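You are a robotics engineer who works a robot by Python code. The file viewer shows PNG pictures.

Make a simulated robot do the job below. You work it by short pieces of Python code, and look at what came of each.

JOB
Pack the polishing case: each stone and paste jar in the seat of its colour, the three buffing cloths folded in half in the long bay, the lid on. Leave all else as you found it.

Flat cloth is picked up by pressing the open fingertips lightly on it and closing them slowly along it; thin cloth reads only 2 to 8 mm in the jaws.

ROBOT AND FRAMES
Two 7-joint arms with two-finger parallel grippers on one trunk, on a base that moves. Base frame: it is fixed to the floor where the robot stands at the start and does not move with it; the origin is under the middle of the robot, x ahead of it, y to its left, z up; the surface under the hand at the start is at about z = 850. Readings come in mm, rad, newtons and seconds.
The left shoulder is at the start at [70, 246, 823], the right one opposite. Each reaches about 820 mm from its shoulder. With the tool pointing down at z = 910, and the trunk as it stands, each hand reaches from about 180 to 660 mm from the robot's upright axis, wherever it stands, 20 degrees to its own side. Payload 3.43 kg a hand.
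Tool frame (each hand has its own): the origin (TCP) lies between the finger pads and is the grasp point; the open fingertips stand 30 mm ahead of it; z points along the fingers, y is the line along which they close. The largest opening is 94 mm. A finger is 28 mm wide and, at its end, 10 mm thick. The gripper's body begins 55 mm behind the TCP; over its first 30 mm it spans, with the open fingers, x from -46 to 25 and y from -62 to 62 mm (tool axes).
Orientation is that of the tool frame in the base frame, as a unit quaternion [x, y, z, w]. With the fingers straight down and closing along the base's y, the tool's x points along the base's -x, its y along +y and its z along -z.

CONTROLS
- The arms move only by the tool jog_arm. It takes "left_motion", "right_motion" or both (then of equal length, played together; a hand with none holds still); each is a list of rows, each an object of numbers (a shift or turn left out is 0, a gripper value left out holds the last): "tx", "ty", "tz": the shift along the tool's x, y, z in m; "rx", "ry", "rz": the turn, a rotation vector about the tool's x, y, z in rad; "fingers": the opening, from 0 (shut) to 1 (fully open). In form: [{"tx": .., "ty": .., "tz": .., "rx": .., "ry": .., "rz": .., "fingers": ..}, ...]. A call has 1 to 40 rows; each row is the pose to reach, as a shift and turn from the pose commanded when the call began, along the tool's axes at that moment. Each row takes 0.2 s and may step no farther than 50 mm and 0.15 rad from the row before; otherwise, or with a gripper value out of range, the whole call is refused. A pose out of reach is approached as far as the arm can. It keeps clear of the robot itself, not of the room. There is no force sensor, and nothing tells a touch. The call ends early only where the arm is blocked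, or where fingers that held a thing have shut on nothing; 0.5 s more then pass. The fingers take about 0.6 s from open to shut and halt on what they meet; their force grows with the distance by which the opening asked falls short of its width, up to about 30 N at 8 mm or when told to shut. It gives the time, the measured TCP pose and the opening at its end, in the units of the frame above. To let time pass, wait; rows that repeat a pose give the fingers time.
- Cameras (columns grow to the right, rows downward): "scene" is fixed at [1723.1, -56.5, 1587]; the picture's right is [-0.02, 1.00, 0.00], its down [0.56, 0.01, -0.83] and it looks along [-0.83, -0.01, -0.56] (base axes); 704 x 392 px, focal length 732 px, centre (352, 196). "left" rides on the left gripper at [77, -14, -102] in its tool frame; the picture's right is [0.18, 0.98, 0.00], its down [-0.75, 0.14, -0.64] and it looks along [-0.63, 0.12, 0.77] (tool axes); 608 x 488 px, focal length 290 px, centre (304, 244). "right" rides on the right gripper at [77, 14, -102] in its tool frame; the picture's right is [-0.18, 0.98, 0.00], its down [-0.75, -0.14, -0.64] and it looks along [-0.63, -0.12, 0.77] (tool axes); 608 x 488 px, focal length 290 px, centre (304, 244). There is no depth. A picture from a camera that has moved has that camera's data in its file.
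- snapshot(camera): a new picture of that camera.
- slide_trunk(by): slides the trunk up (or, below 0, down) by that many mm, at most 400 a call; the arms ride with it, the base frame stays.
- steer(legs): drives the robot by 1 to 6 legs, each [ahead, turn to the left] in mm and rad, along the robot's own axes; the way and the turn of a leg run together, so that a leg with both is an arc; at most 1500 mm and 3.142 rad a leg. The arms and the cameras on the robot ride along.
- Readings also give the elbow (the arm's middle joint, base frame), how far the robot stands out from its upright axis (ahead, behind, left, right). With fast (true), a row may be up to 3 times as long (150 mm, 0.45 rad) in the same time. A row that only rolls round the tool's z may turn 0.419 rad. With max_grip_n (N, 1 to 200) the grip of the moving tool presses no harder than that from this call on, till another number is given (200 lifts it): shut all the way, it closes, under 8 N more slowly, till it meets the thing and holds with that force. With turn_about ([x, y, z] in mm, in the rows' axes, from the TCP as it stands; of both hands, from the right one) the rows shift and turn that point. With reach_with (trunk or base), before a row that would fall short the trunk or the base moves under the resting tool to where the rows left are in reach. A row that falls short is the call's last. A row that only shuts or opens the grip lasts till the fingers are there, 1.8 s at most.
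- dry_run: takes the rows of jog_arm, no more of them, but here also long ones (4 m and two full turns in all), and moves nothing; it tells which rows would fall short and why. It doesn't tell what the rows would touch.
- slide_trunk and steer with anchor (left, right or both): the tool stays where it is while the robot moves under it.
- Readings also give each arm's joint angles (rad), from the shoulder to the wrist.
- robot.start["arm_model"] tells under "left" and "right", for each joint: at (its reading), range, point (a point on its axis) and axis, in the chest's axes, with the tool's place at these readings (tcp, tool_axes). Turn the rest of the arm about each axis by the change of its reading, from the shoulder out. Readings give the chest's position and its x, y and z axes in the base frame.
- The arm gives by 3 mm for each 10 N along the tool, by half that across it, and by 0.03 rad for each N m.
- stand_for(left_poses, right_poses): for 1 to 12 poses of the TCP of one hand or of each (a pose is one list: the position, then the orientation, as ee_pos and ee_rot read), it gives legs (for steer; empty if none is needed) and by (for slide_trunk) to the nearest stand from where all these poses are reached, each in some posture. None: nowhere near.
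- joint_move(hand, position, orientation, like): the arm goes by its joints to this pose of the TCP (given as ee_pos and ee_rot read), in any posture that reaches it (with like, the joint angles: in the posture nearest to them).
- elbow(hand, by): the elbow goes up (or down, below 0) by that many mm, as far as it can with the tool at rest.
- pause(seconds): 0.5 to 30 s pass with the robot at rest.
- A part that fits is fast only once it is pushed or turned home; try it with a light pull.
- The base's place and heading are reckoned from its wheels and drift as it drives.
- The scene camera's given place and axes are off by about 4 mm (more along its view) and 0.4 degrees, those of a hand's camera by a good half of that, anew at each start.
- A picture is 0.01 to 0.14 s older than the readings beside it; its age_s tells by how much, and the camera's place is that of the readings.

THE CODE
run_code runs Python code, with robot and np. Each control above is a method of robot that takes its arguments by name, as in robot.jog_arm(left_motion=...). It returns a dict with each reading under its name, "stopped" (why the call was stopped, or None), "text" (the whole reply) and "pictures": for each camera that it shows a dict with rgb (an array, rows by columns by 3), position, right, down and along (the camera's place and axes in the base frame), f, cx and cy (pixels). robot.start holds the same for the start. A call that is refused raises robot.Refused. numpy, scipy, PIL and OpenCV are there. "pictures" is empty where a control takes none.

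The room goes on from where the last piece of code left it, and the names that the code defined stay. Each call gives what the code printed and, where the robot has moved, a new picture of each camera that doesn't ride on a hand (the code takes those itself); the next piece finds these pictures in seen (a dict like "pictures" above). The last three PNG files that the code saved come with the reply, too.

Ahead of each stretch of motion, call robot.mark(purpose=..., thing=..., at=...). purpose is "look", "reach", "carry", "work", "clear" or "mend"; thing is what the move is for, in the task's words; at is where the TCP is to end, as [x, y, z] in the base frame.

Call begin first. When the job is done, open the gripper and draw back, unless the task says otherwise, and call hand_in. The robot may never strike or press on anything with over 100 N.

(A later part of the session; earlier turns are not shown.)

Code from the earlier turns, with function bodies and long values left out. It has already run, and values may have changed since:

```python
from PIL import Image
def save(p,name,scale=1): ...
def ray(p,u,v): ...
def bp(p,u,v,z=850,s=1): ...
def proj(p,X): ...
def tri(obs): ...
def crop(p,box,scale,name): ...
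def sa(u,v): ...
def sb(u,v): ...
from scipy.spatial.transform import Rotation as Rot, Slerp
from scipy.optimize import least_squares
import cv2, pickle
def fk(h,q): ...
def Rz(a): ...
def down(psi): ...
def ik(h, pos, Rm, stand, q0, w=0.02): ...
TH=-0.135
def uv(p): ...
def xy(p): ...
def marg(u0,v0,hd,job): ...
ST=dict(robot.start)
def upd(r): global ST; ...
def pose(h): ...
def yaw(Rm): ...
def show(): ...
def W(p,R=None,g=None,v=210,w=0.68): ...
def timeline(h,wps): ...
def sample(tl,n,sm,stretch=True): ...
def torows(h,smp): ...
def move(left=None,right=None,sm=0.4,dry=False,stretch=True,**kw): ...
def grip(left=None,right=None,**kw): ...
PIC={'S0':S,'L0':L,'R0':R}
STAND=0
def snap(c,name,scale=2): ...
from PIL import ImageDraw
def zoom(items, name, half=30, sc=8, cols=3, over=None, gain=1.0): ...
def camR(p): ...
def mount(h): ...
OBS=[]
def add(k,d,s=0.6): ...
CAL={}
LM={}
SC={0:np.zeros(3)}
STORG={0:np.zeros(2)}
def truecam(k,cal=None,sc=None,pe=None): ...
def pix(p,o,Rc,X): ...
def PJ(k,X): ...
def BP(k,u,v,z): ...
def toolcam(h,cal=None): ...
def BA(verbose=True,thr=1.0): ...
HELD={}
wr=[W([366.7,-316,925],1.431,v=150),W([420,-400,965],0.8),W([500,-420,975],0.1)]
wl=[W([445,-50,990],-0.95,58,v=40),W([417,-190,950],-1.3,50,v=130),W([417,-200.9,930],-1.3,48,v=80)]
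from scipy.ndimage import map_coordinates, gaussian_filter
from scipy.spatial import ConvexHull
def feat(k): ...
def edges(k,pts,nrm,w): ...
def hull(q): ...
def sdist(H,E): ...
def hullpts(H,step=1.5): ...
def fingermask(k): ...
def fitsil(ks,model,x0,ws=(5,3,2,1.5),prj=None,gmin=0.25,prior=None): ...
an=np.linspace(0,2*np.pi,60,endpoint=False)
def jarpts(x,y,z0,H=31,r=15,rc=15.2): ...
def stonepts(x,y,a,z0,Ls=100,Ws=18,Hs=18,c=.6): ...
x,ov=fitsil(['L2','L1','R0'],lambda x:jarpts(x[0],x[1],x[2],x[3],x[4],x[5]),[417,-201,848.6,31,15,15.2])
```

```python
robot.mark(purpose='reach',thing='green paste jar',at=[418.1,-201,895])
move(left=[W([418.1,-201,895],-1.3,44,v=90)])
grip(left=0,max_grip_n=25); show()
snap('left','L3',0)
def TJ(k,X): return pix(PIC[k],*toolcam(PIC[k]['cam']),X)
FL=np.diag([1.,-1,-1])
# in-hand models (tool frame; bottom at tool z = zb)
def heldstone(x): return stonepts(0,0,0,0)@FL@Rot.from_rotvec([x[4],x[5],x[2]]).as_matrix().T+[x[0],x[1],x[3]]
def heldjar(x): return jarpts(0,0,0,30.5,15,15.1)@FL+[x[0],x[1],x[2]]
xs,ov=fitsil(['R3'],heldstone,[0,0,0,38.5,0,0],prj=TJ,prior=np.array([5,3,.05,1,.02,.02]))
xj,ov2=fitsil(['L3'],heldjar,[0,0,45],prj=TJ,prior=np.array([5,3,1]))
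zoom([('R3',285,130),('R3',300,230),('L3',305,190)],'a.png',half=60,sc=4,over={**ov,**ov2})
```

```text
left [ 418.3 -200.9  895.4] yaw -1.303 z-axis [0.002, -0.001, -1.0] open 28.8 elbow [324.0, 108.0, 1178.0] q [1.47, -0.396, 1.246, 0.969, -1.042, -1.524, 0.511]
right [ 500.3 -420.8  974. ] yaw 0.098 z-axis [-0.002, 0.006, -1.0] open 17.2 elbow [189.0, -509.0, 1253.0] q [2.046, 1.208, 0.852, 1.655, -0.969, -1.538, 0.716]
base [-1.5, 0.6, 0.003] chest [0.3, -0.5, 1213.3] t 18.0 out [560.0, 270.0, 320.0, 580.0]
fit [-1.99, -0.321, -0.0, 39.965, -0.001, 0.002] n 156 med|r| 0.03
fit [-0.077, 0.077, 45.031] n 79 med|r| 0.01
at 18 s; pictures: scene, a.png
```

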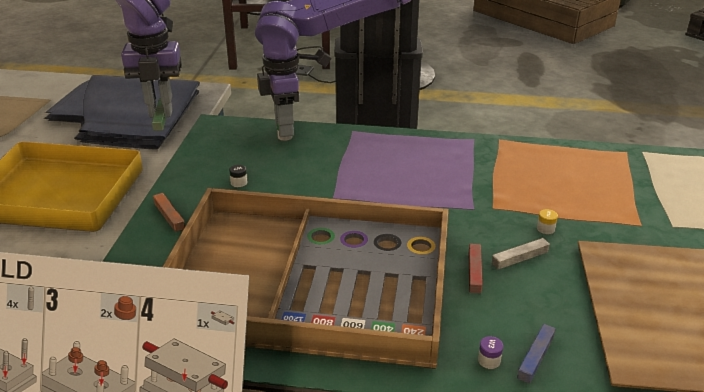

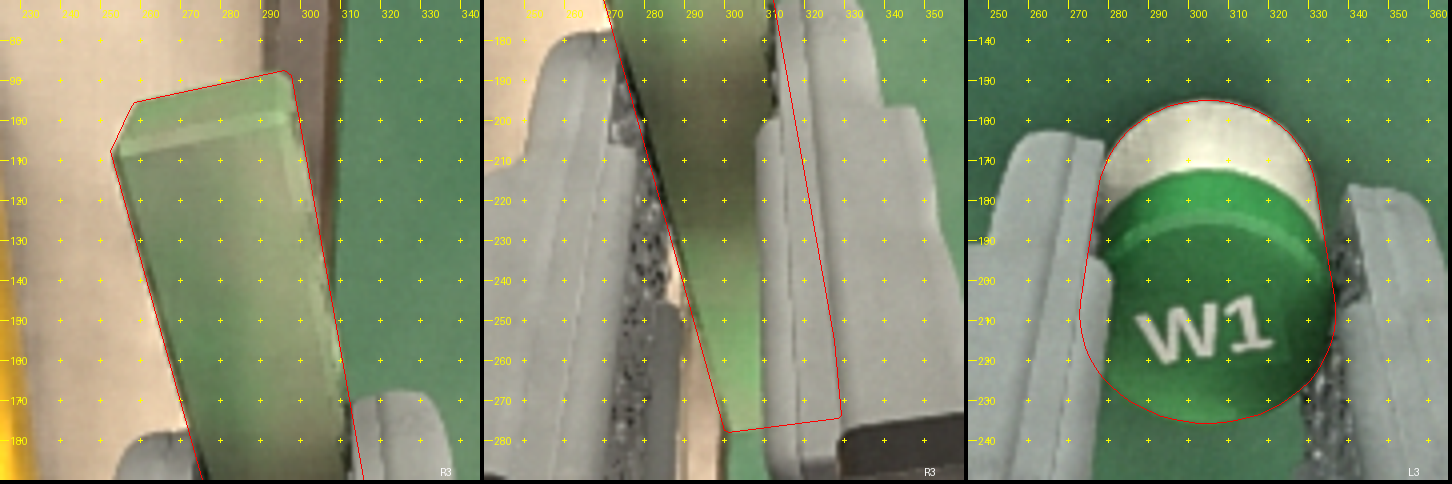

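```python
robot.mark(purpose='carry',thing='green stone and green paste jar',at=[530,-95,975])
wl=[W([419,-195,935],-1.3,v=150),W([425,-100,975],-1.3),W([440,200,985],-1.2)]
wr=[W([505,-410,975],0.08,v=30),W([530,-95,975],-0.22,v=170)]
move(left=wl,right=wr,dry=True)
move(left=wl,right=wr); show()
snap('left','L4');snap('right','R4')
```

```text
DRY 14 every row is in reach
left [438.8 200.4 985.4] yaw -1.198 z-axis [-0.002, 0.001, -1.0] open 28.8 elbow [252.0, 472.0, 1240.0] q [1.765, 0.984, 1.244, 2.063, -1.058, -1.648, 0.354]
right [529.8 -94.4 974. ] yaw -0.222 z-axis [0.002, -0.0, -1.0] open 17.2 elbow [335.0, -336.0, 1294.0] q [1.927, 0.396, 0.969, 1.56, -0.829, -1.344, 1.583]
base [-1.5, 0.6, 0.003] chest [0.2, -0.0, 1213.7] t 21.3 out [590.0, 270.0, 540.0, 410.0]
at 21 s; pictures: scene, L4.png, R4.png
```

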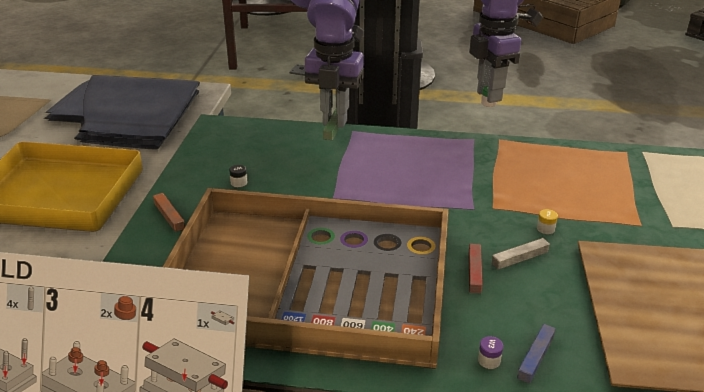

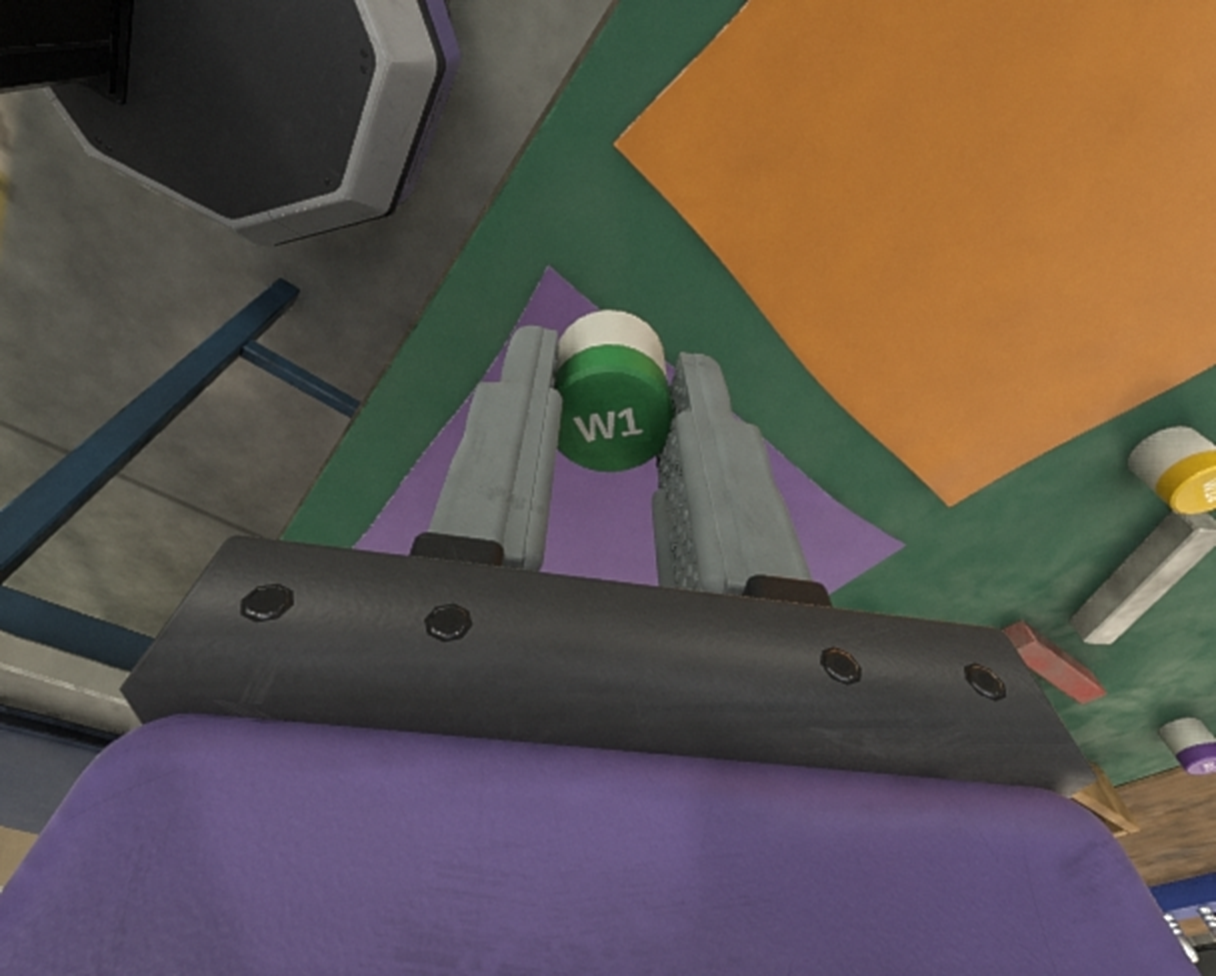

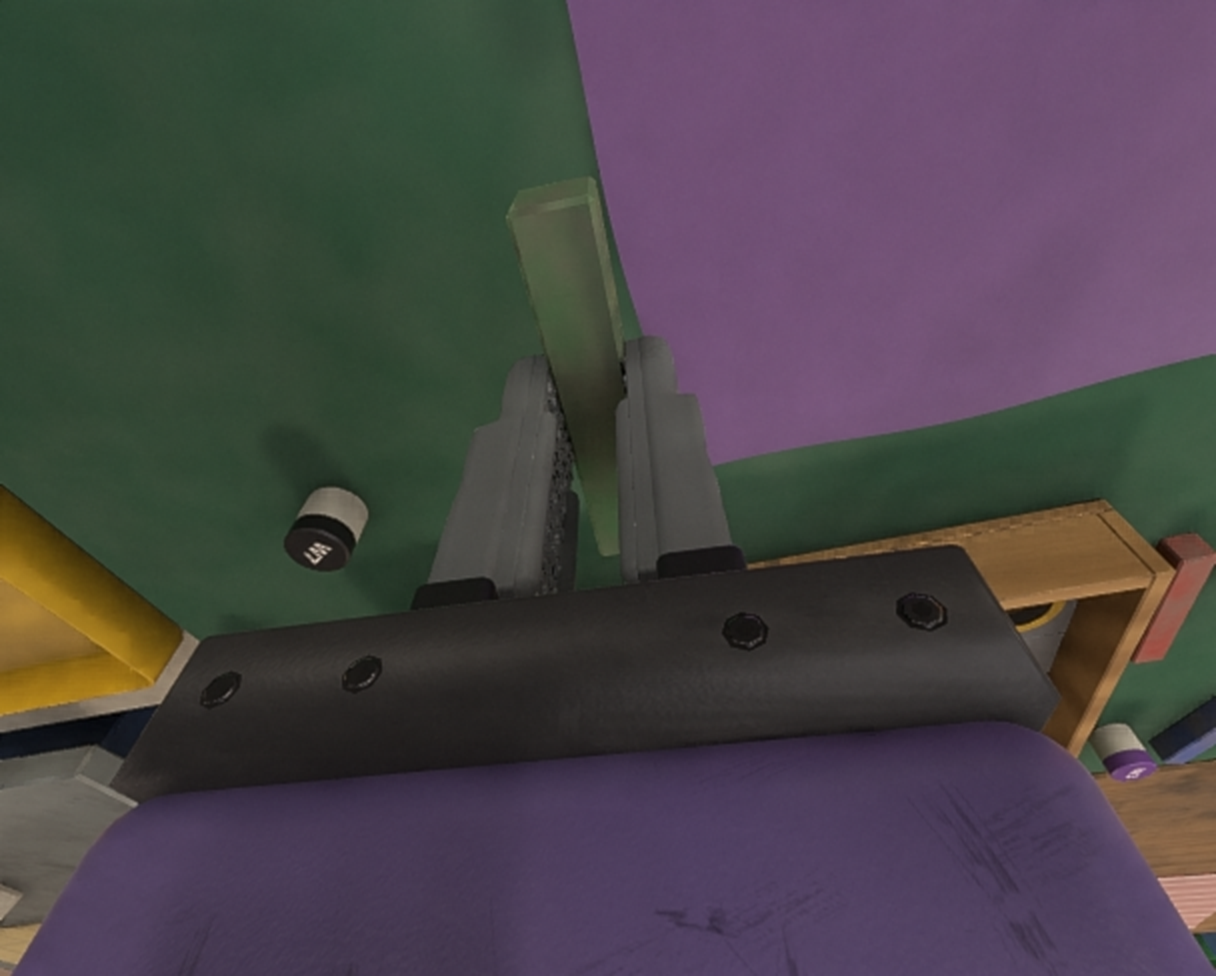

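```python
robot.mark(purpose='carry',thing='green stone and green paste jar',at=[864,-13,975])
r=upd(robot.steer(legs=[[166,0.17],[166,-0.085]])); show()
def newstand():
    global STAND
    old=STAND; STAND=max(SC)+1; STORG[STAND]=np.array(ST['robot x, y, heading'][:2],float)
    s=SC[old]; o=np.r_[STORG[STAND],0]; o0=np.r_[STORG[old],0]
    SC[STAND]=np.r_[(Rz(s[2])@(o-o0)+o0+np.r_[s[:2],0]-o)[:2],s[2]]
newstand()
snap('left','L5');snap('right','R5');snap('scene','S5',0)
```

```text
left [745.9 278.2 986.2] yaw -1.106 z-axis [0.001, 0.002, -1.0] open 28.8 elbow [535.0, 531.0, 1240.0] q [1.766, 0.984, 1.244, 2.061, -1.058, -1.648, 0.354]
right [864.3  -6.8 975. ] yaw -0.126 z-axis [0.004, -0.0, -1.0] open 17.2 elbow [694.0, -265.0, 1294.0] q [1.927, 0.396, 0.969, 1.56, -0.827, -1.346, 1.583]
base [330.4, 36.3, 0.095] chest [327.9, 36.8, 1213.7] t 24.6 out [580.0, 270.0, 540.0, 410.0]
at 25 s; pictures: scene, L5.png, R5.png
```

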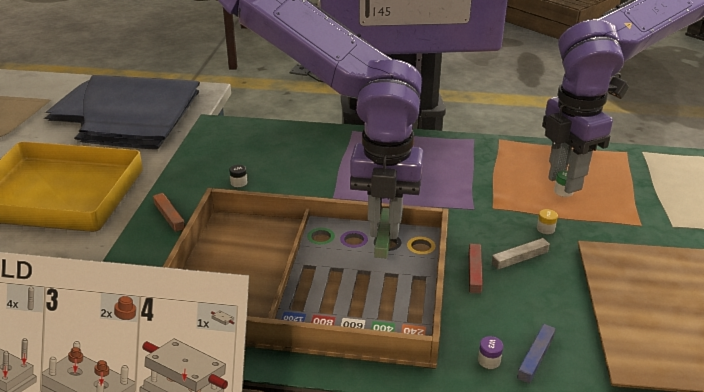

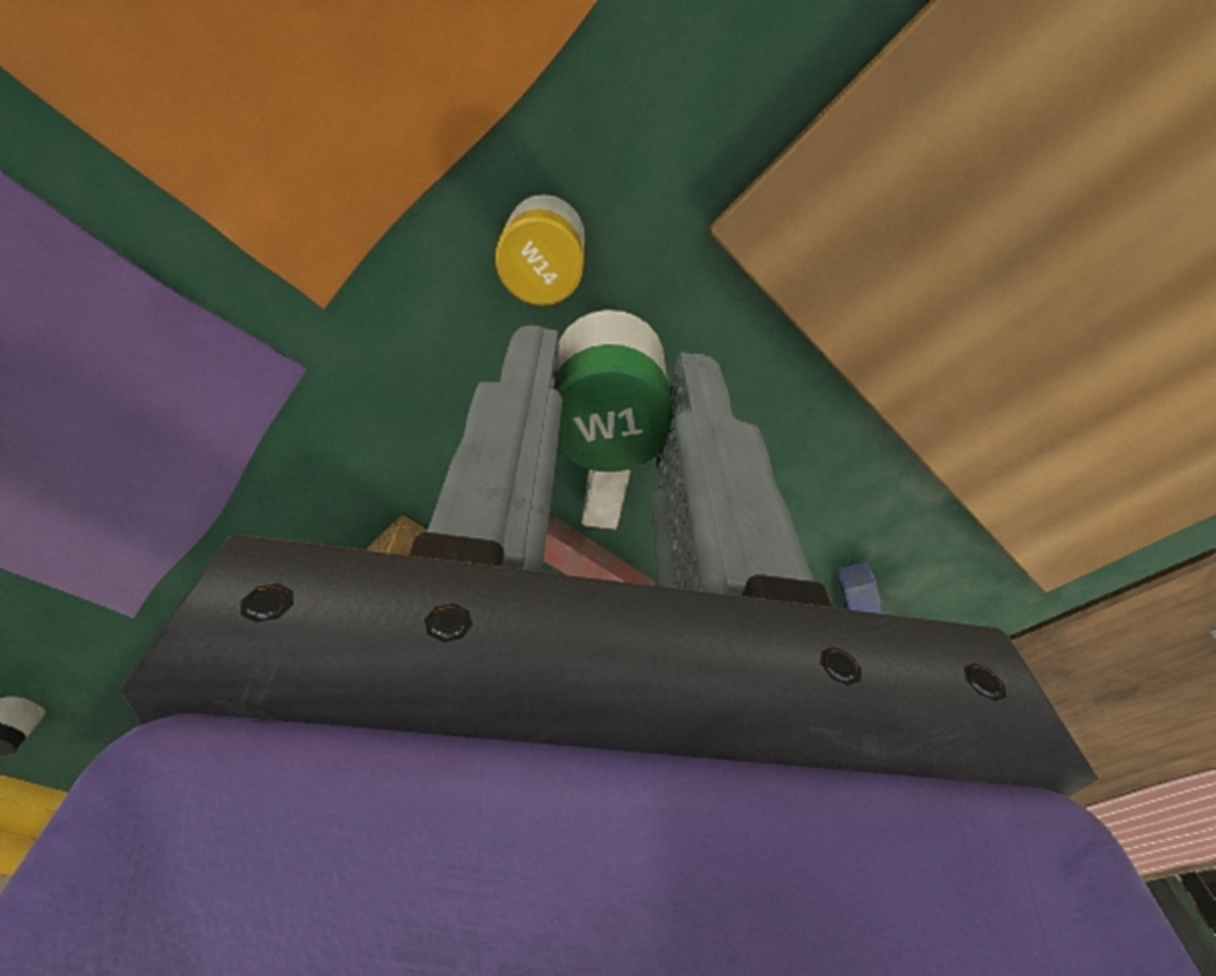

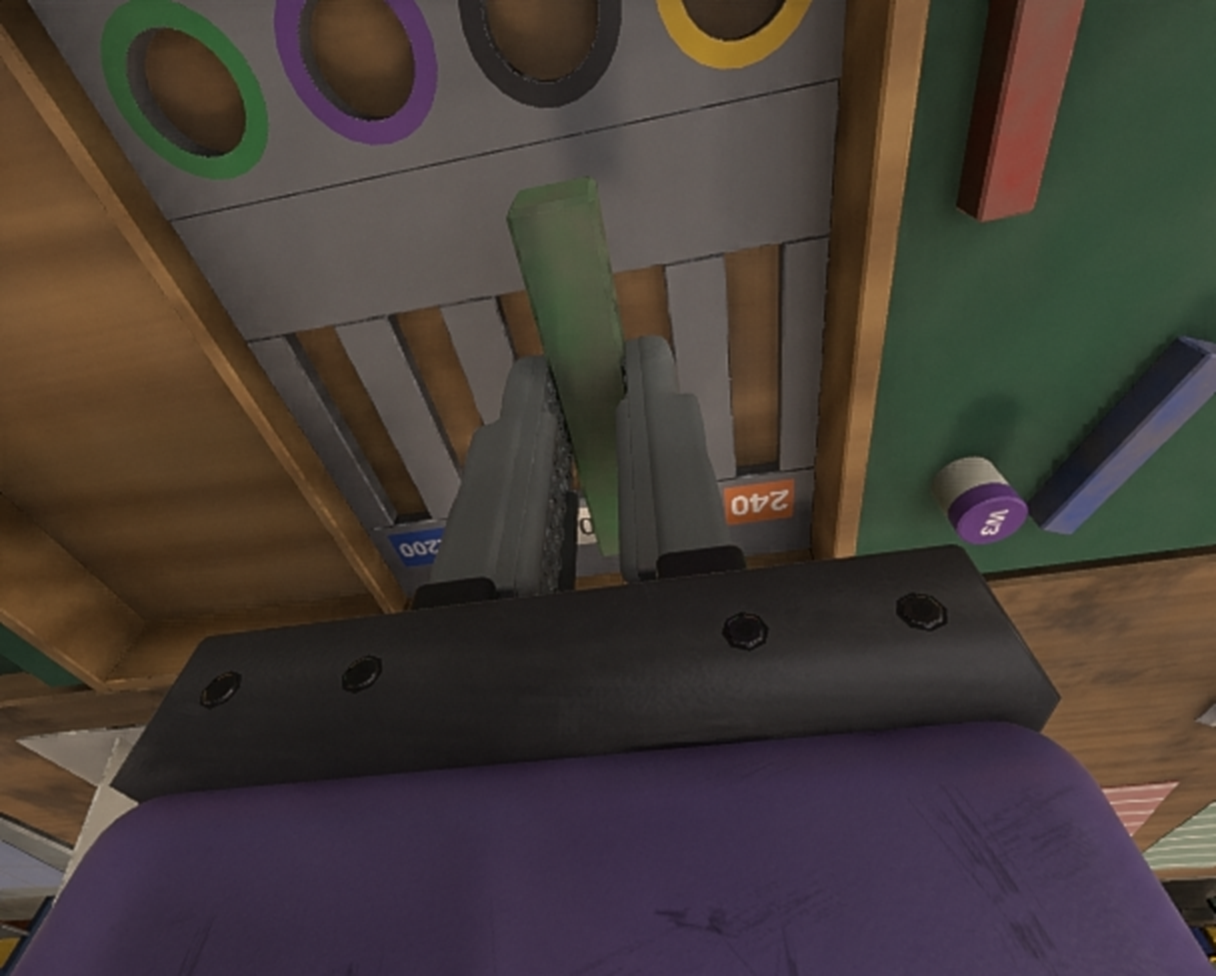

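```python
zoom([('R5',155,170),('R5',208,160),('R5',260,150),('R5',325,135),('R5',377,128),('R5',378,240),('R5',205,258),('L5',358,115),('L5',523,290),('L5',158,170),('L4',308,75),('L4',462,262)],'a.png',half=24,cols=4)
zoom([('S0',310,268),('S0',337,270),('S0',364,272),('S0',392,275),('S0',419,278),('S0',415,322),('S0',297,310),('S0',582,245),('S0',612,380),('L5',68,302),('S0',440,212),('R4',575,275)],'b.png',half=16,sc=12,cols=4)
```

```text
at 25 s; pictures: a.png, b.png
```

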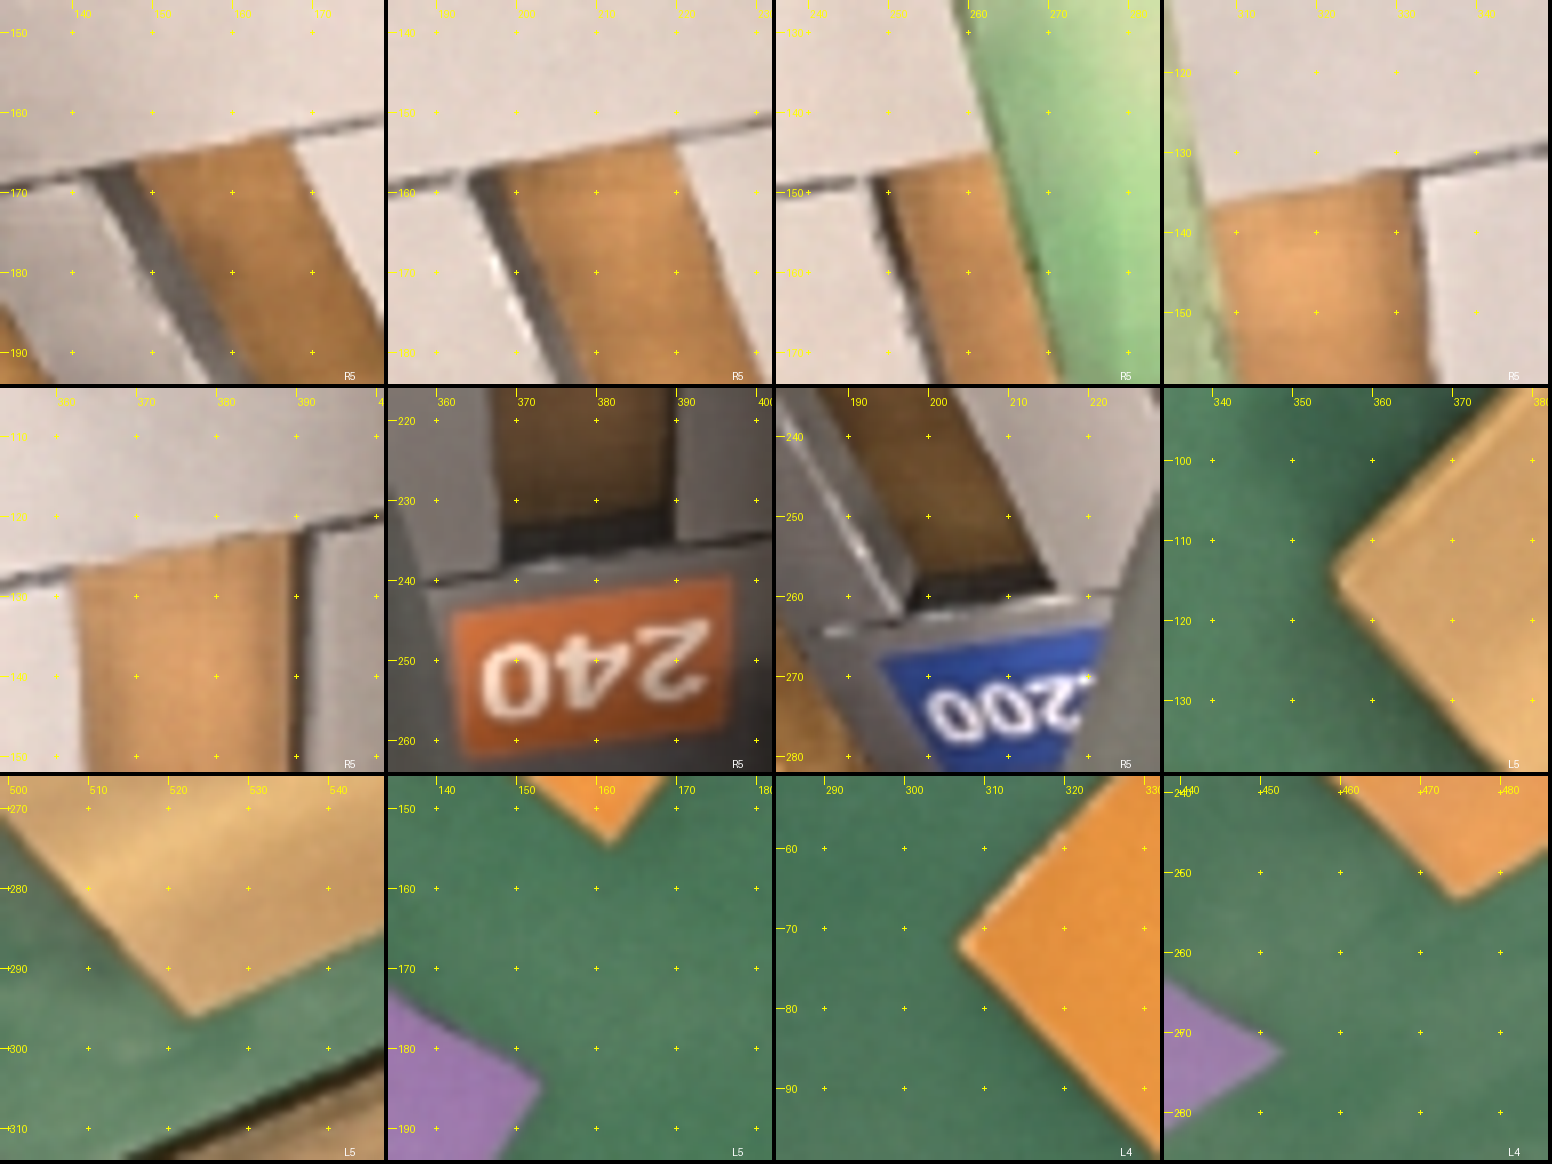

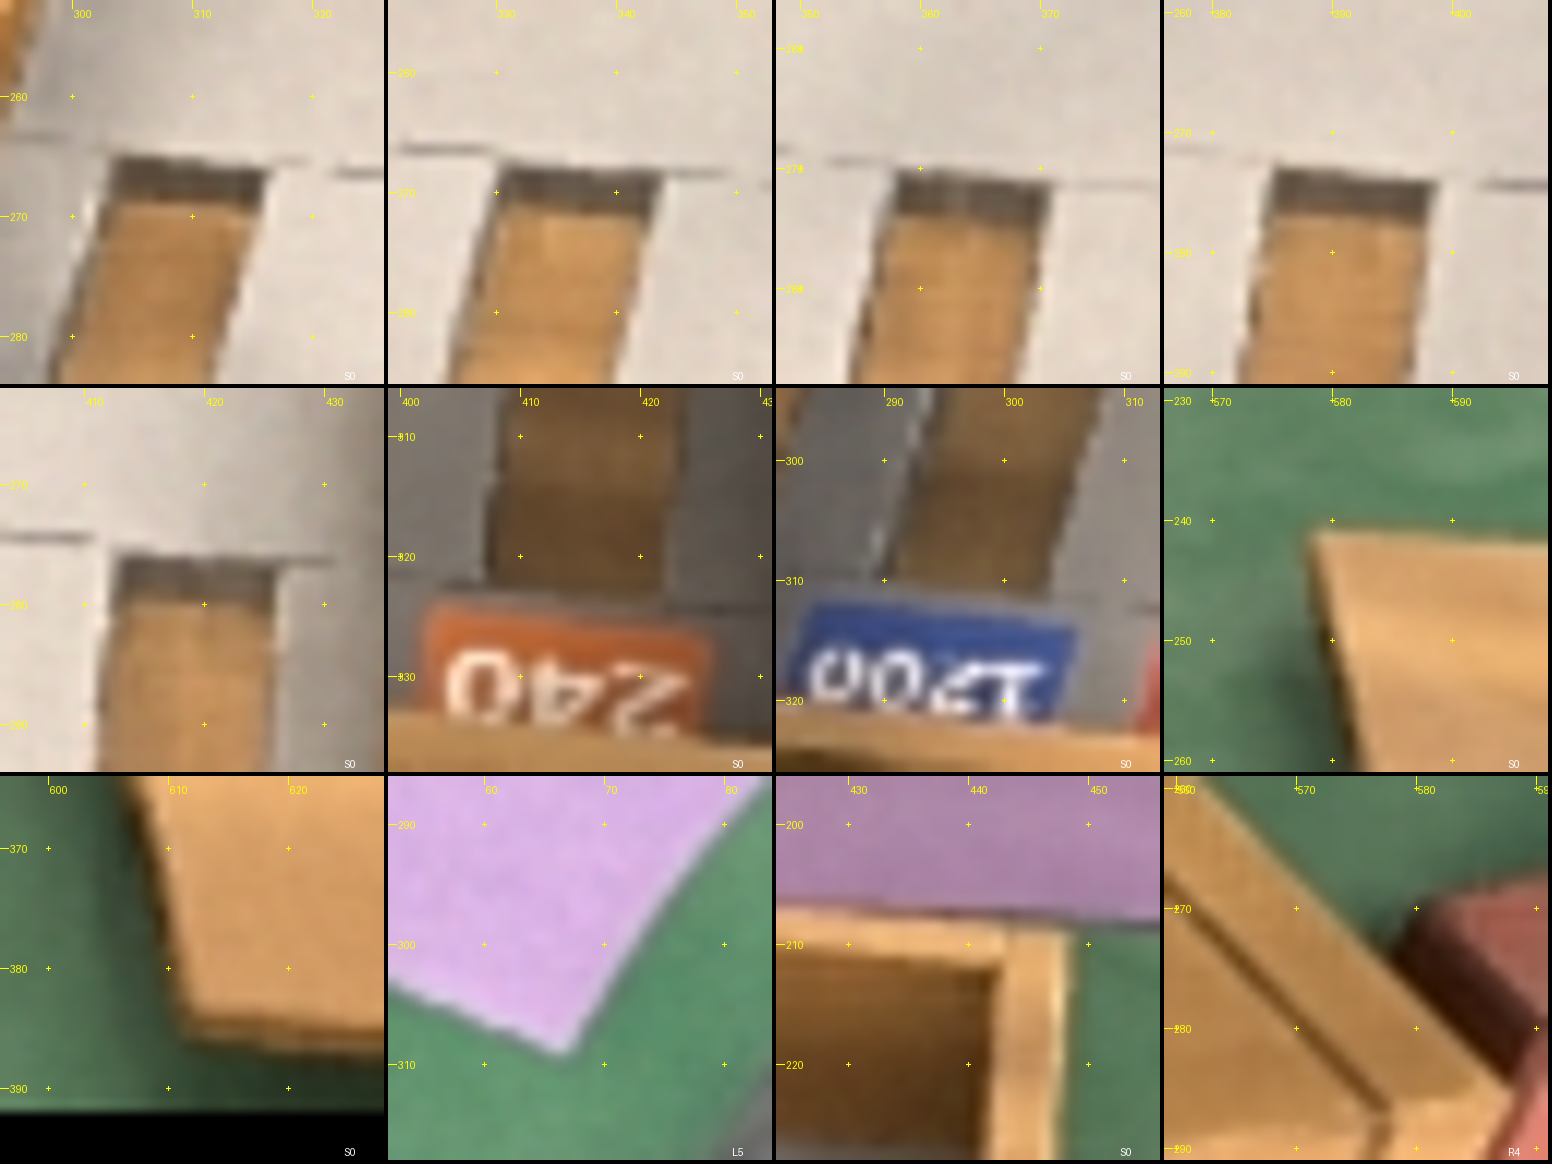

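```python
PR={};PRI={};BL={}
def par(n,v,sig=None,mu=None):
    if n not in PR: PR[n]=np.array(v,float).ravel()
    if sig is not None: PRI[n]=(np.array(v if mu is None else mu,float).ravel(),np.array(sig,float))
for c in('left','right'): par('cal_'+c,CAL[c],[2,2,3,.0045,.0045,.0045],np.zeros(6))
par('cal_scene',CAL['scene'],[4,4,8,.007,.007,.007],np.zeros(6))
par('zt',[850],[3]);par('zc',[1],[1]);par('fg',[13.5,30,0,0],[.5,.3,.7,.7]);par('sd',[100,18,18],[.7,.5,.5]);par('jd',[30.5,15,15.1],[1,.2,.2])
par('sc_0',[0,0,0],[1e-3,1e-3,1e-6])
par('case',[914,-45,TH],[30,30,.1]); par('ins',[866,102.5,20.5,42,-128,54,-81,22,16.5,8],[5,3,2,2,10,3,10,3,2,2])
for k,p in PIC.items(): p['Rc']=camR(p)
def campars(k):
    p=PIC[k]
    if 'Rc' not in p: p['Rc']=camR(p)
    if p['cam']=='scene': return ['cal_scene']
    par('pe_'+k,np.zeros(6),[.5,.5,.5,.0015,.0015,.0015]); par('sc_%d'%p['stand'],SC[p['stand']],None if p['stand']==0 else [40,40,.06])
    return ['cal_'+p['cam'],'pe_'+k,'sc_%d'%p['stand']]
def rv(v): return cv2.Rodrigues(np.array(v,float))[0]
def Rz(a): c,s=np.cos(a),np.sin(a); return np.array([[c,-s,0],[s,c,0],[0,0,1.]])
def truecam(k,pe=True):
    p=PIC[k]; campars(k) if ('Rc' not in p or (p['cam']!='scene' and 'pe_'+k not in PR)) else None
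    c=PR['cal_'+p['cam']]; Rc=p['Rc']; o=p['position']+Rc@c[:3]; Rc=Rc@rv(c[3:])
    if p['cam']!='scene':
        if pe: e=PR['pe_'+k]; o=o+e[:3]; Rc=rv(e[3:])@Rc
        s=PR['sc_%d'%p['stand']]; org=np.r_[STORG[p['stand']],0]; Z=Rz(s[2])
        o=Z@(o-org)+org+np.r_[s[:2],0]; Rc=Z@Rc
    return o,Rc
MOUNT={h:mount(h) for h in('left','right')}
def toolcam(h):
    Rm,t=MOUNT[h]; c=PR['cal_'+h]; return t+Rm@c[:3],Rm@rv(c[3:])
def w2r(X,st=None):
    st=STAND if st is None else st; s=PR['sc_%d'%st]; org=np.r_[STORG[st],0]
    return Rz(-s[2])@(np.array(X,float)-org-np.r_[s[:2],0])+org
def a2r(a): return a-PR['sc_%d'%STAND][2]
def casept(u,v,z): c=PR['case']; return Rz(c[2])@np.array([u,v,z],float)+[c[0],c[1],0]
SL=['blue','red','white','green','orange'];RG=['green','purple','black','yellow']
def slotpt(i,su,sv,bot=0): I=PR['ins']; return casept(su*I[1]/2,(i-2)*I[3]+sv*I[2]/2,I[0]-bot*I[9])
def ringc(i): I=PR['ins']; return casept(I[4],I[6]+i*I[5],I[0])
def circ(c,r): return c+np.stack([r*np.cos(an),r*np.sin(an),0*an],1)
def model(n):
    t,c=n.split('_')
    if t=='st': return (lambda:stonepts(*PR[n],PR['zt'][0],*PR['sd'])),[n,'zt','sd']
    if t=='jr': return (lambda:jarpts(*PR[n],PR['zt'][0],*PR['jd'])),[n,'zt','jd']
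    if t=='rg': return (lambda:circ(ringc(RG.index(c)),PR['ins'][7])),['case','ins']
def ptobs(k,n,u,v,s=0.6):
    q=np.array([u,v],float); cp=campars(k); p=PIC[k]
    if n[0]=='F':
        h=p['cam']; i=2 if h=='left' else 3
        BL[k,n]=(lambda:(pix(p,*toolcam(h),[PR['fg'][0]*(1 if n[1]=='+' else -1),(p['open']+PR['fg'][i])/2*(1 if n[2]=='+' else -1),PR['fg'][1]])-q)/s,['cal_'+h,'fg'],s)
    elif n[0]=='s' and n[1].isdigit():   # s<i><n|f><+|->[b]
        BL[k,n]=(lambda:(PJ(k,slotpt(int(n[1]),-1 if n[2]=='n' else 1,1 if n[3]=='+' else -1,len(n)>4))-q)/s,cp+['case','ins'],s)
    else:
        if 'lm_'+n not in PR: X=LM.get(n,BP(k,u,v,851 if n[:2] in('cl','tb') else 870)); par('lm_'+n,X,[300,300,300])
        if n[:2]=='cl': BL['z',n]=(lambda:(PR['lm_'+n][2:]-PR['zt']-PR['zc'])/.5,['lm_'+n,'zt','zc'],1)
        if n[:2]=='tb': BL['z',n]=(lambda:(PR['lm_'+n][2:]-PR['zt'])/.5,['lm_'+n,'zt'],1)
        BL[k,n]=(lambda:(PJ(k,PR['lm_'+n])-q)/s,cp+['lm_'+n],s)
def addp(k,d,s=0.6):
    for n,(u,v) in d.items(): ptobs(k,n,u,v,s)
def getE(k,H,w,gmin=.25,keep=None):
    if 'mask' not in PIC[k]: PIC[k]['mask']=fingermask(k)
    m=PIC[k]['mask']; P,N=hullpts(H); E,g,ok=edges(k,P,N,w); Hh,Ww=m.shape
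    ok&=(E[:,0]>2)&(E[:,0]<Ww-3)&(E[:,1]>2)&(E[:,1]<Hh-3)&(g>gmin)
    ok[ok]&=m[E[ok,1].astype(int),E[ok,0].astype(int)]==0
    if keep: ok&=keep(E)
    return E[ok]
SIL={}
def silobs(k,n,w=3,keep=None):
    f,ps=model(n); cp=campars(k); SIL[k,n]=keep
    E=getE(k,hull(PJ(k,f())),w,keep=keep)
    if len(E)>50: E=E[np.linspace(0,len(E)-1,50).astype(int)]
    s=0.3*np.sqrt(max(len(E),8)/8)
    BL[k,n]=(lambda:sdist(hull(PJ(k,f())),E)/s,cp+ps,s,0.6/s)
def solve(free=None,it=5,verbose=True,thr=1.0):
    names=[n for n in PR if free is None or n in free]; idx={};i=0
    for n in names: idx[n]=i;i+=len(PR[n])
    for _ in range(it):
        Hh=np.eye(i)*1e-8; g=np.zeros(i); cost=0
        for b in BL.values():
            f,ps=b[:2]; ps=[p for p in ps if p in idx]
            if not ps: continue
            r=f(); c=b[3] if len(b)>3 else 2.5; w=1/(1+(r/c)**2); J=[];ii=[]
            for p in ps:
                for j in range(len(PR[p])):
                    e=1e-5; PR[p][j]+=e; J.append((f()-r)/e); PR[p][j]-=e; ii.append(idx[p]+j)
            J=np.array(J); Hh[np.ix_(ii,ii)]+=(J*w)@J.T; g[ii]+=(J*w)@r; cost+=(w*r*r).sum()
        for n,(mu,sg) in PRI.items():
            if n in idx:
                ii=np.arange(idx[n],idx[n]+len(mu)); Hh[ii,ii]+=1/sg**2; g[ii]+=(PR[n]-mu)/sg**2; cost+=(((PR[n]-mu)/sg)**2).sum()
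        d=-np.linalg.solve(Hh,g)
        for n in names: PR[n]+=d[idx[n]:idx[n]+len(PR[n])]
    for s in SC:
        if 'sc_%d'%s in PR: SC[s]=PR['sc_%d'%s].copy()
    if verbose:
        sd=np.sqrt(np.diag(np.linalg.inv(Hh))); print('cost',round(cost,1))
        for n in names:
            if n[:2] not in('pe','lm') and (verbose is True or n in verbose): print(n,[round(float(a),4 if abs(a)<2 else 2) for a in PR[n]],'sd',[float('%.2g'%a) for a in sd[idx[n]:idx[n]+len(PR[n])]][:3])
        print('big',[(k,round(float(np.median(abs(b[0]()))*b[2]),1)) for k,b in BL.items() if np.median(abs(b[0]()))*b[2]>thr*(0.5 if len(b)>3 else 1)])
for k,n,u,v,s in OBS:
    if n[:2] not in('st','jt'): ptobs(k,n,u,v,s)
addp('L4',{'cl_o1':(306.5,72),'cl_o4':(474.7,254),'cl_p3':(453.3,272.3)})
addp('L5',{'cl_o4':(161.6,155),'cl_p3':(153.3,184.5),'cl_p4':(66.7,309.3),'lid1':(355.7,116),'lid4':(523,296.5)})
addp('S0',{'lid1':(578.2,241),'lid4':(611.8,383.6)})
addp('R5',{'s0n-':(141.7,167.8),'s0n+':(166.8,162.5),'s1n-':(193.7,157.8),'s1n+':(219.6,152.8),'s2n-':(247.3,148),'s3n+':(332.9,132),'s4n-':(362,126.5),'s4n+':(392.6,121.2),'s4f-':(368,238.5),'s4f+':(390,235.5),'s0f-':(196.7,262.3),'s0f+':(216.3,259.2),'s0f-b':(198.6,257.2)})
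addp('S0',{'s0n-':(303.1,264.8),'s0n+':(316.6,266),'s1n-':(330.2,267.4),'s1n+':(344,268.5),'s2n-':(357.7,270),'s2n+':(371.2,271.3),'s3n-':(385,272.8),'s3n+':(398.8,274.1),'s4n-':(412.6,275.6),'s4n+':(426.3,276.7),'s4f-':(406.8,322.4),'s4f+':(422,323.8),'s0f-':(289.2,310),'s0f+':(303.5,311.3),'s0n+b':(315.8,269.7),'s4n-b':(412.6,279.4)},0.5)
solve(it=4,verbose=['case','ins','sc_1'])
par('st_green',[366.5,-314,1.431]);par('jr_green',[418,-201]);par('jr_black',[590,-270.5]);par('jr_yellow',[725.5,264])
par('jr_purple',BP('S0',491.3,346,880.5)[:2])
for n,pp in dict(red=[(147,369),(204,370),(210,572),(150,572)],white=[(295,461),(263,428),(515,339),(549,371)],blue=[(524,769),(577,791),(450,1023),(392,998)]).items():
    X=np.array([BP('S0',*sb(a,b),867.7) for a,b in pp]); d=X[2]+X[3]-X[0]-X[1]; par('st_'+n,[*X.mean(0)[:2],np.arctan2(d[1],d[0])])
X=np.array([BP('S0',*sa(a,b),867.7) for a,b in [(16,126),(66,115),(170,258),(120,268)]]); d=X[2]+X[3]-X[0]-X[1]; par('st_orange',[*X.mean(0)[:2],np.arctan2(d[1],d[0])])
lst=[(k,'jr_green') for k in('R0','L1','L2','S0')]+[(k,'jr_black') for k in('R1','R3','R4','S0')]+[(k,'jr_yellow') for k in('L0','L5','S0')]+[(k,'jr_purple') for k in('R5','S0','R4')]+[(k,'st_green') for k in('R0','R1','L1')]+[(k,'st_red') for k in('S0','R5')]+[('S0','st_white'),('S0','st_blue'),('R5','st_blue'),('S0','st_orange')]+[(k,'rg_'+c) for k in('S0','R5') for c in RG]
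for w in(4,2.5,1.5):
    for k,n in lst: silobs(k,n,w if k!='S0' else min(w,2.5))
    solve(it=3,verbose=(w==1.5))
def overlay(k,ns,name,box=None,sc=3,extra=[]):
    p=PIC[k]; im=Image.fromarray(p['rgb']); box=box or (0,0,im.width,im.height); im=im.crop(box); im=im.resize((im.width*sc,im.height*sc),Image.BICUBIC); d=ImageDraw.Draw(im)
    pls=list(extra)
    for n in ns:
        if n=='slots': pls+=[PJ(k,np.array([slotpt(i,a,b) for a,b in((1,1),(1,-1),(-1,-1),(-1,1))])) for i in range(5)]
        elif n=='holes': pls+=[PJ(k,circ(ringc(i),PR['ins'][j])) for i in range(4) for j in(7,8)]
        else: pls.append(hull(PJ(k,model(n)[0]())))
    for pl in pls: pl=(np.r_[pl,pl[:1]]-box[:2])*sc; d.line([tuple(q) for q in pl],fill='red')
    im.save(name)
overlay('R5',['slots','holes','st_red','st_blue','jr_purple'],'a.png',(30,0,608,300))
overlay('S0',['slots','holes','st_red','st_blue','st_white','st_orange','jr_purple','jr_yellow','jr_black'],'b.png',(140,150,580,392))
```

```text
cost 33.7
case [910.26, -48.14, -0.136] sd [1.5, 1.1, 0.0036]
ins [866.83, 102.1, 20.75, 41.99, -128.0, 54.0, -81.0, 22.0, 16.5, 7.44] sd [1.2, 0.51, 0.24]
sc_1 [0.8291, -0.9906, -0.0086] sd [1.3, 1.8, 0.0033]
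big []
cost 166.8
cal_left [-0.4617, 0.0938, 3.54, 0.0019, -0.0005, 0.004] sd [0.3, 0.42, 0.68]
cal_right [2.71, -0.614, 0.5623, -0.0013, 0.0042, 0.0033] sd [0.26, 0.36, 0.64]
cal_scene [5.88, 1.8973, 7.77, -0.0005, 0.0039, 0.0001] sd [2.2, 1.9, 1.9]
zt [849.78] sd [0.62]
zc [0.558] sd [0.43]
fg [13.48, 29.95, 0.782, 1.4185] sd [0.13, 0.29, 0.39]
sd [99.42, 17.8, 17.48] sd [0.27, 0.11, 0.19]
jd [31.07, 14.96, 15.05] sd [0.16, 0.077, 0.061]
sc_0 [0.0, -0.0, -0.0] sd [0.001, 0.001, 1e-06]
case [910.0, -47.62, -0.1379] sd [0.92, 0.7, 0.0017]
ins [867.91, 102.17, 20.74, 41.95, -126.23, 54.2, -81.68, 22.47, 16.5, 7.71] sd [0.66, 0.37, 0.23]
sc_1 [0.7434, -1.4335, -0.0072] sd [0.91, 1.0, 0.0016]
st_green [366.77, -313.96, 1.43] sd [0.38, 0.39, 0.0023]
jr_green [417.78, -200.27] sd [0.34, 0.33]
jr_black [591.08, -270.48] sd [0.48, 0.42]
jr_yellow [725.07, 264.56] sd [0.88, 0.69]
jr_purple [1024.13, 126.91] sd [1.1, 0.87]
st_red [838.33, 131.01, -0.1153] sd [0.95, 0.71, 0.004]
st_white [802.12, 207.98, 2.05] sd [1.0, 0.85, 0.0084]
st_blue [1015.72, 190.65, -0.5191] sd [1.1, 0.91, 0.0046]
st_orange [696.55, -375.4, 0.5819] sd [1.1, 0.73, 0.007]
big [(('S0', 'st_blue'), 0.6)]
at 25 s; pictures: a.png, b.png
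```

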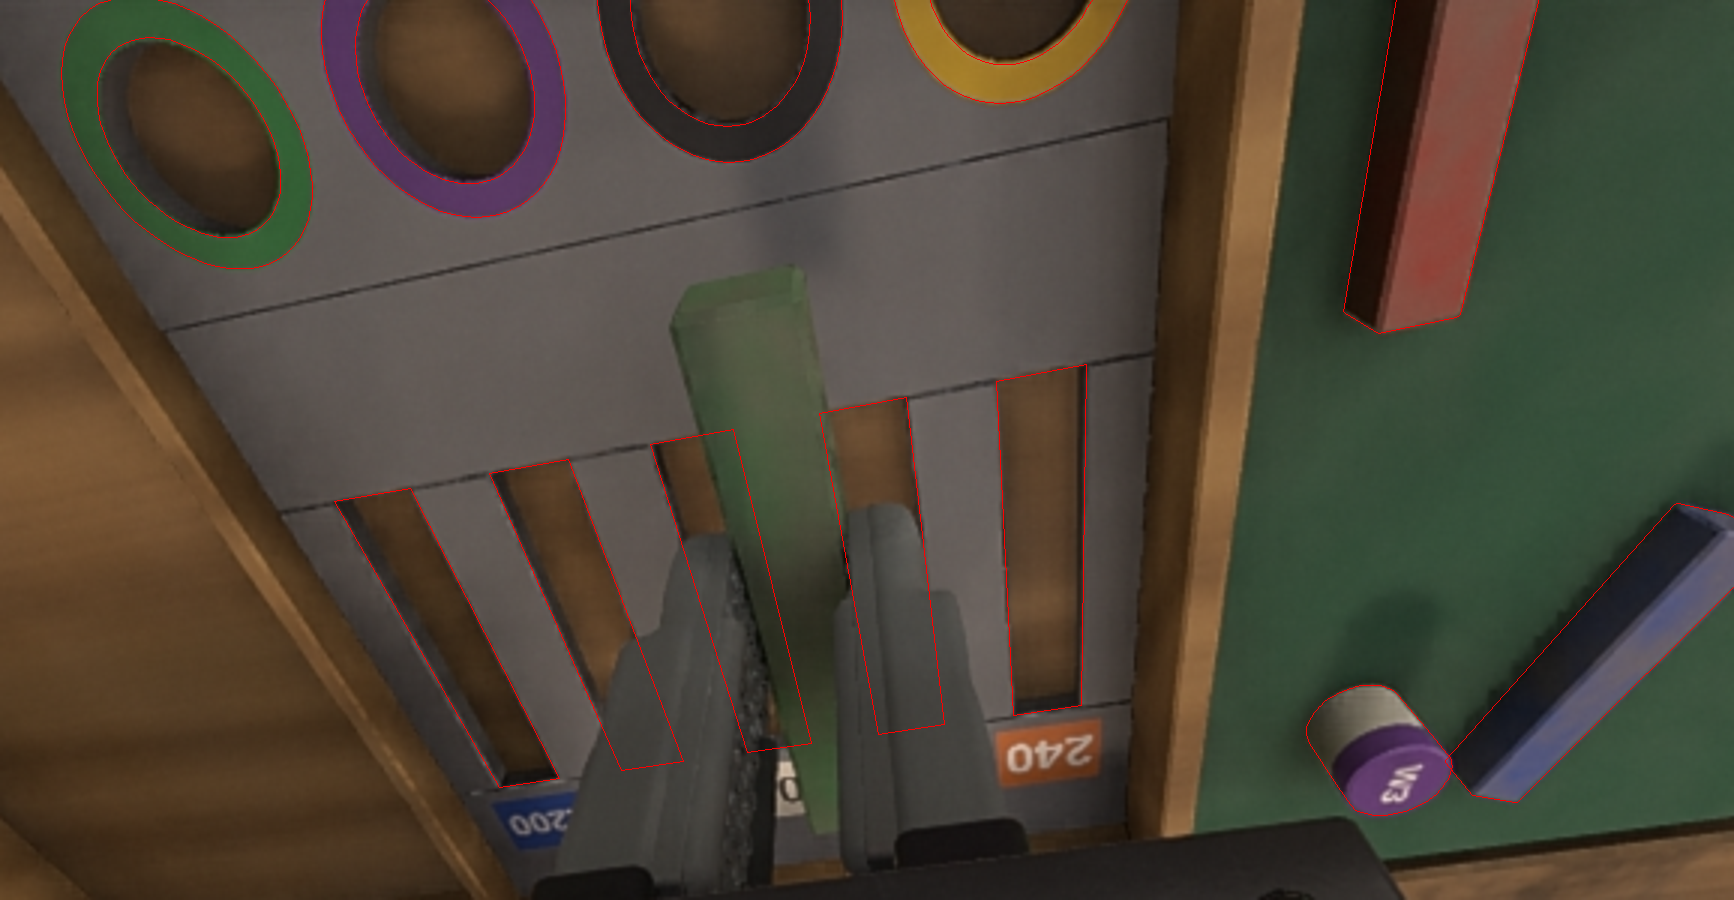

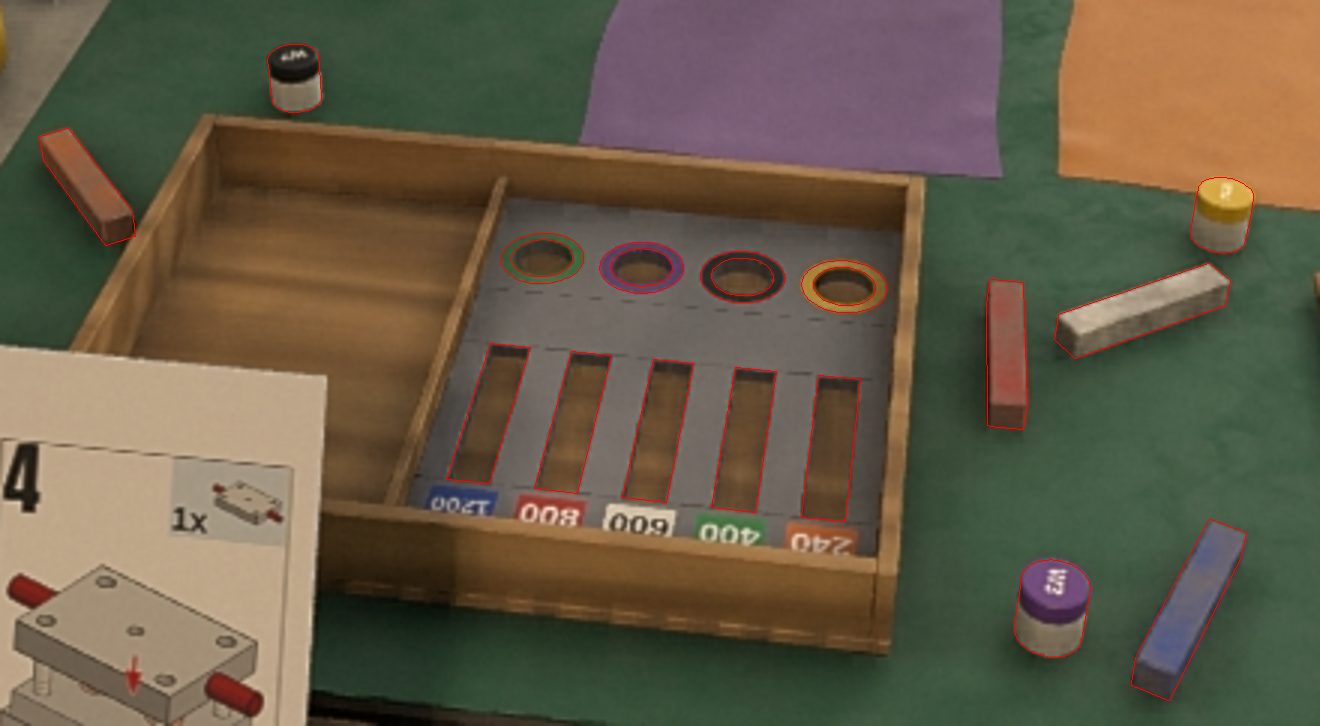

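```python
def heldstone(x): return stonepts(0,0,0,0,*PR['sd'])@FL@Rot.from_rotvec([x[4],x[5],x[2]]).as_matrix().T+[x[0],x[1],x[3]]
def heldjar(x): return jarpts(0,0,0,*PR['jd'])@FL+[x[0],x[1],x[2]]
xs,ov=fitsil(['R4','R5'],heldstone,[0,0,0,38.3,0,0],prj=TJ,prior=np.array([5,3,.05,.3,.02,.02]))
HELD['right']=xs
def slot_tcp(h,i,above):
    x=HELD[h]; I=PR['ins']; c=w2r(casept(0,(i-2)*I[3],I[0]+above)); psi=a2r(PR['case'][2])+x[2]
    return c-down(psi)@np.array([x[0],x[1],x[3]]),psi
p,psi=slot_tcp('right',3,5); print(p,psi)
robot.mark(purpose='carry',thing='green stone',at=[float(a) for a in slot_tcp('right',3,-7)[0]])
move(right=[W(p+[-4,0,25],psi,v=150),W(p,psi,v=80)]); show()
snap('right','R6',0)
overlay('R6',['slots','holes'],'a.png',(100,0,460,300),4,extra=[hull(TJ('R6',heldstone(xs)))])
```

```text
fit [-1.114, -0.045, -0.001, 38.154, -0.008, -0.005] n 304 med|r| 0.14
[914.2  -0.3 911.1] -0.13133792103036981
left [746.8 278.4 985.6] yaw -1.106 z-axis [-0.002, 0.001, -1.0] open 28.8 elbow [535.0, 531.0, 1240.0] q [1.765, 0.984, 1.243, 2.061, -1.058, -1.646, 0.353]
right [914.6  -0.2 910.4] yaw -0.130 z-axis [0.0, 0.0, -1.0] open 17.2 elbow [711.0, -227.0, 1241.0] q [1.721, 0.269, 0.972, 1.232, -0.853, -1.306, 1.428]
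base [330.5, 36.3, 0.093] chest [329.1, 37.0, 1214.2] t 26.1 out [640.0, 270.0, 540.0, 380.0]
at 26 s; pictures: scene, a.png
```

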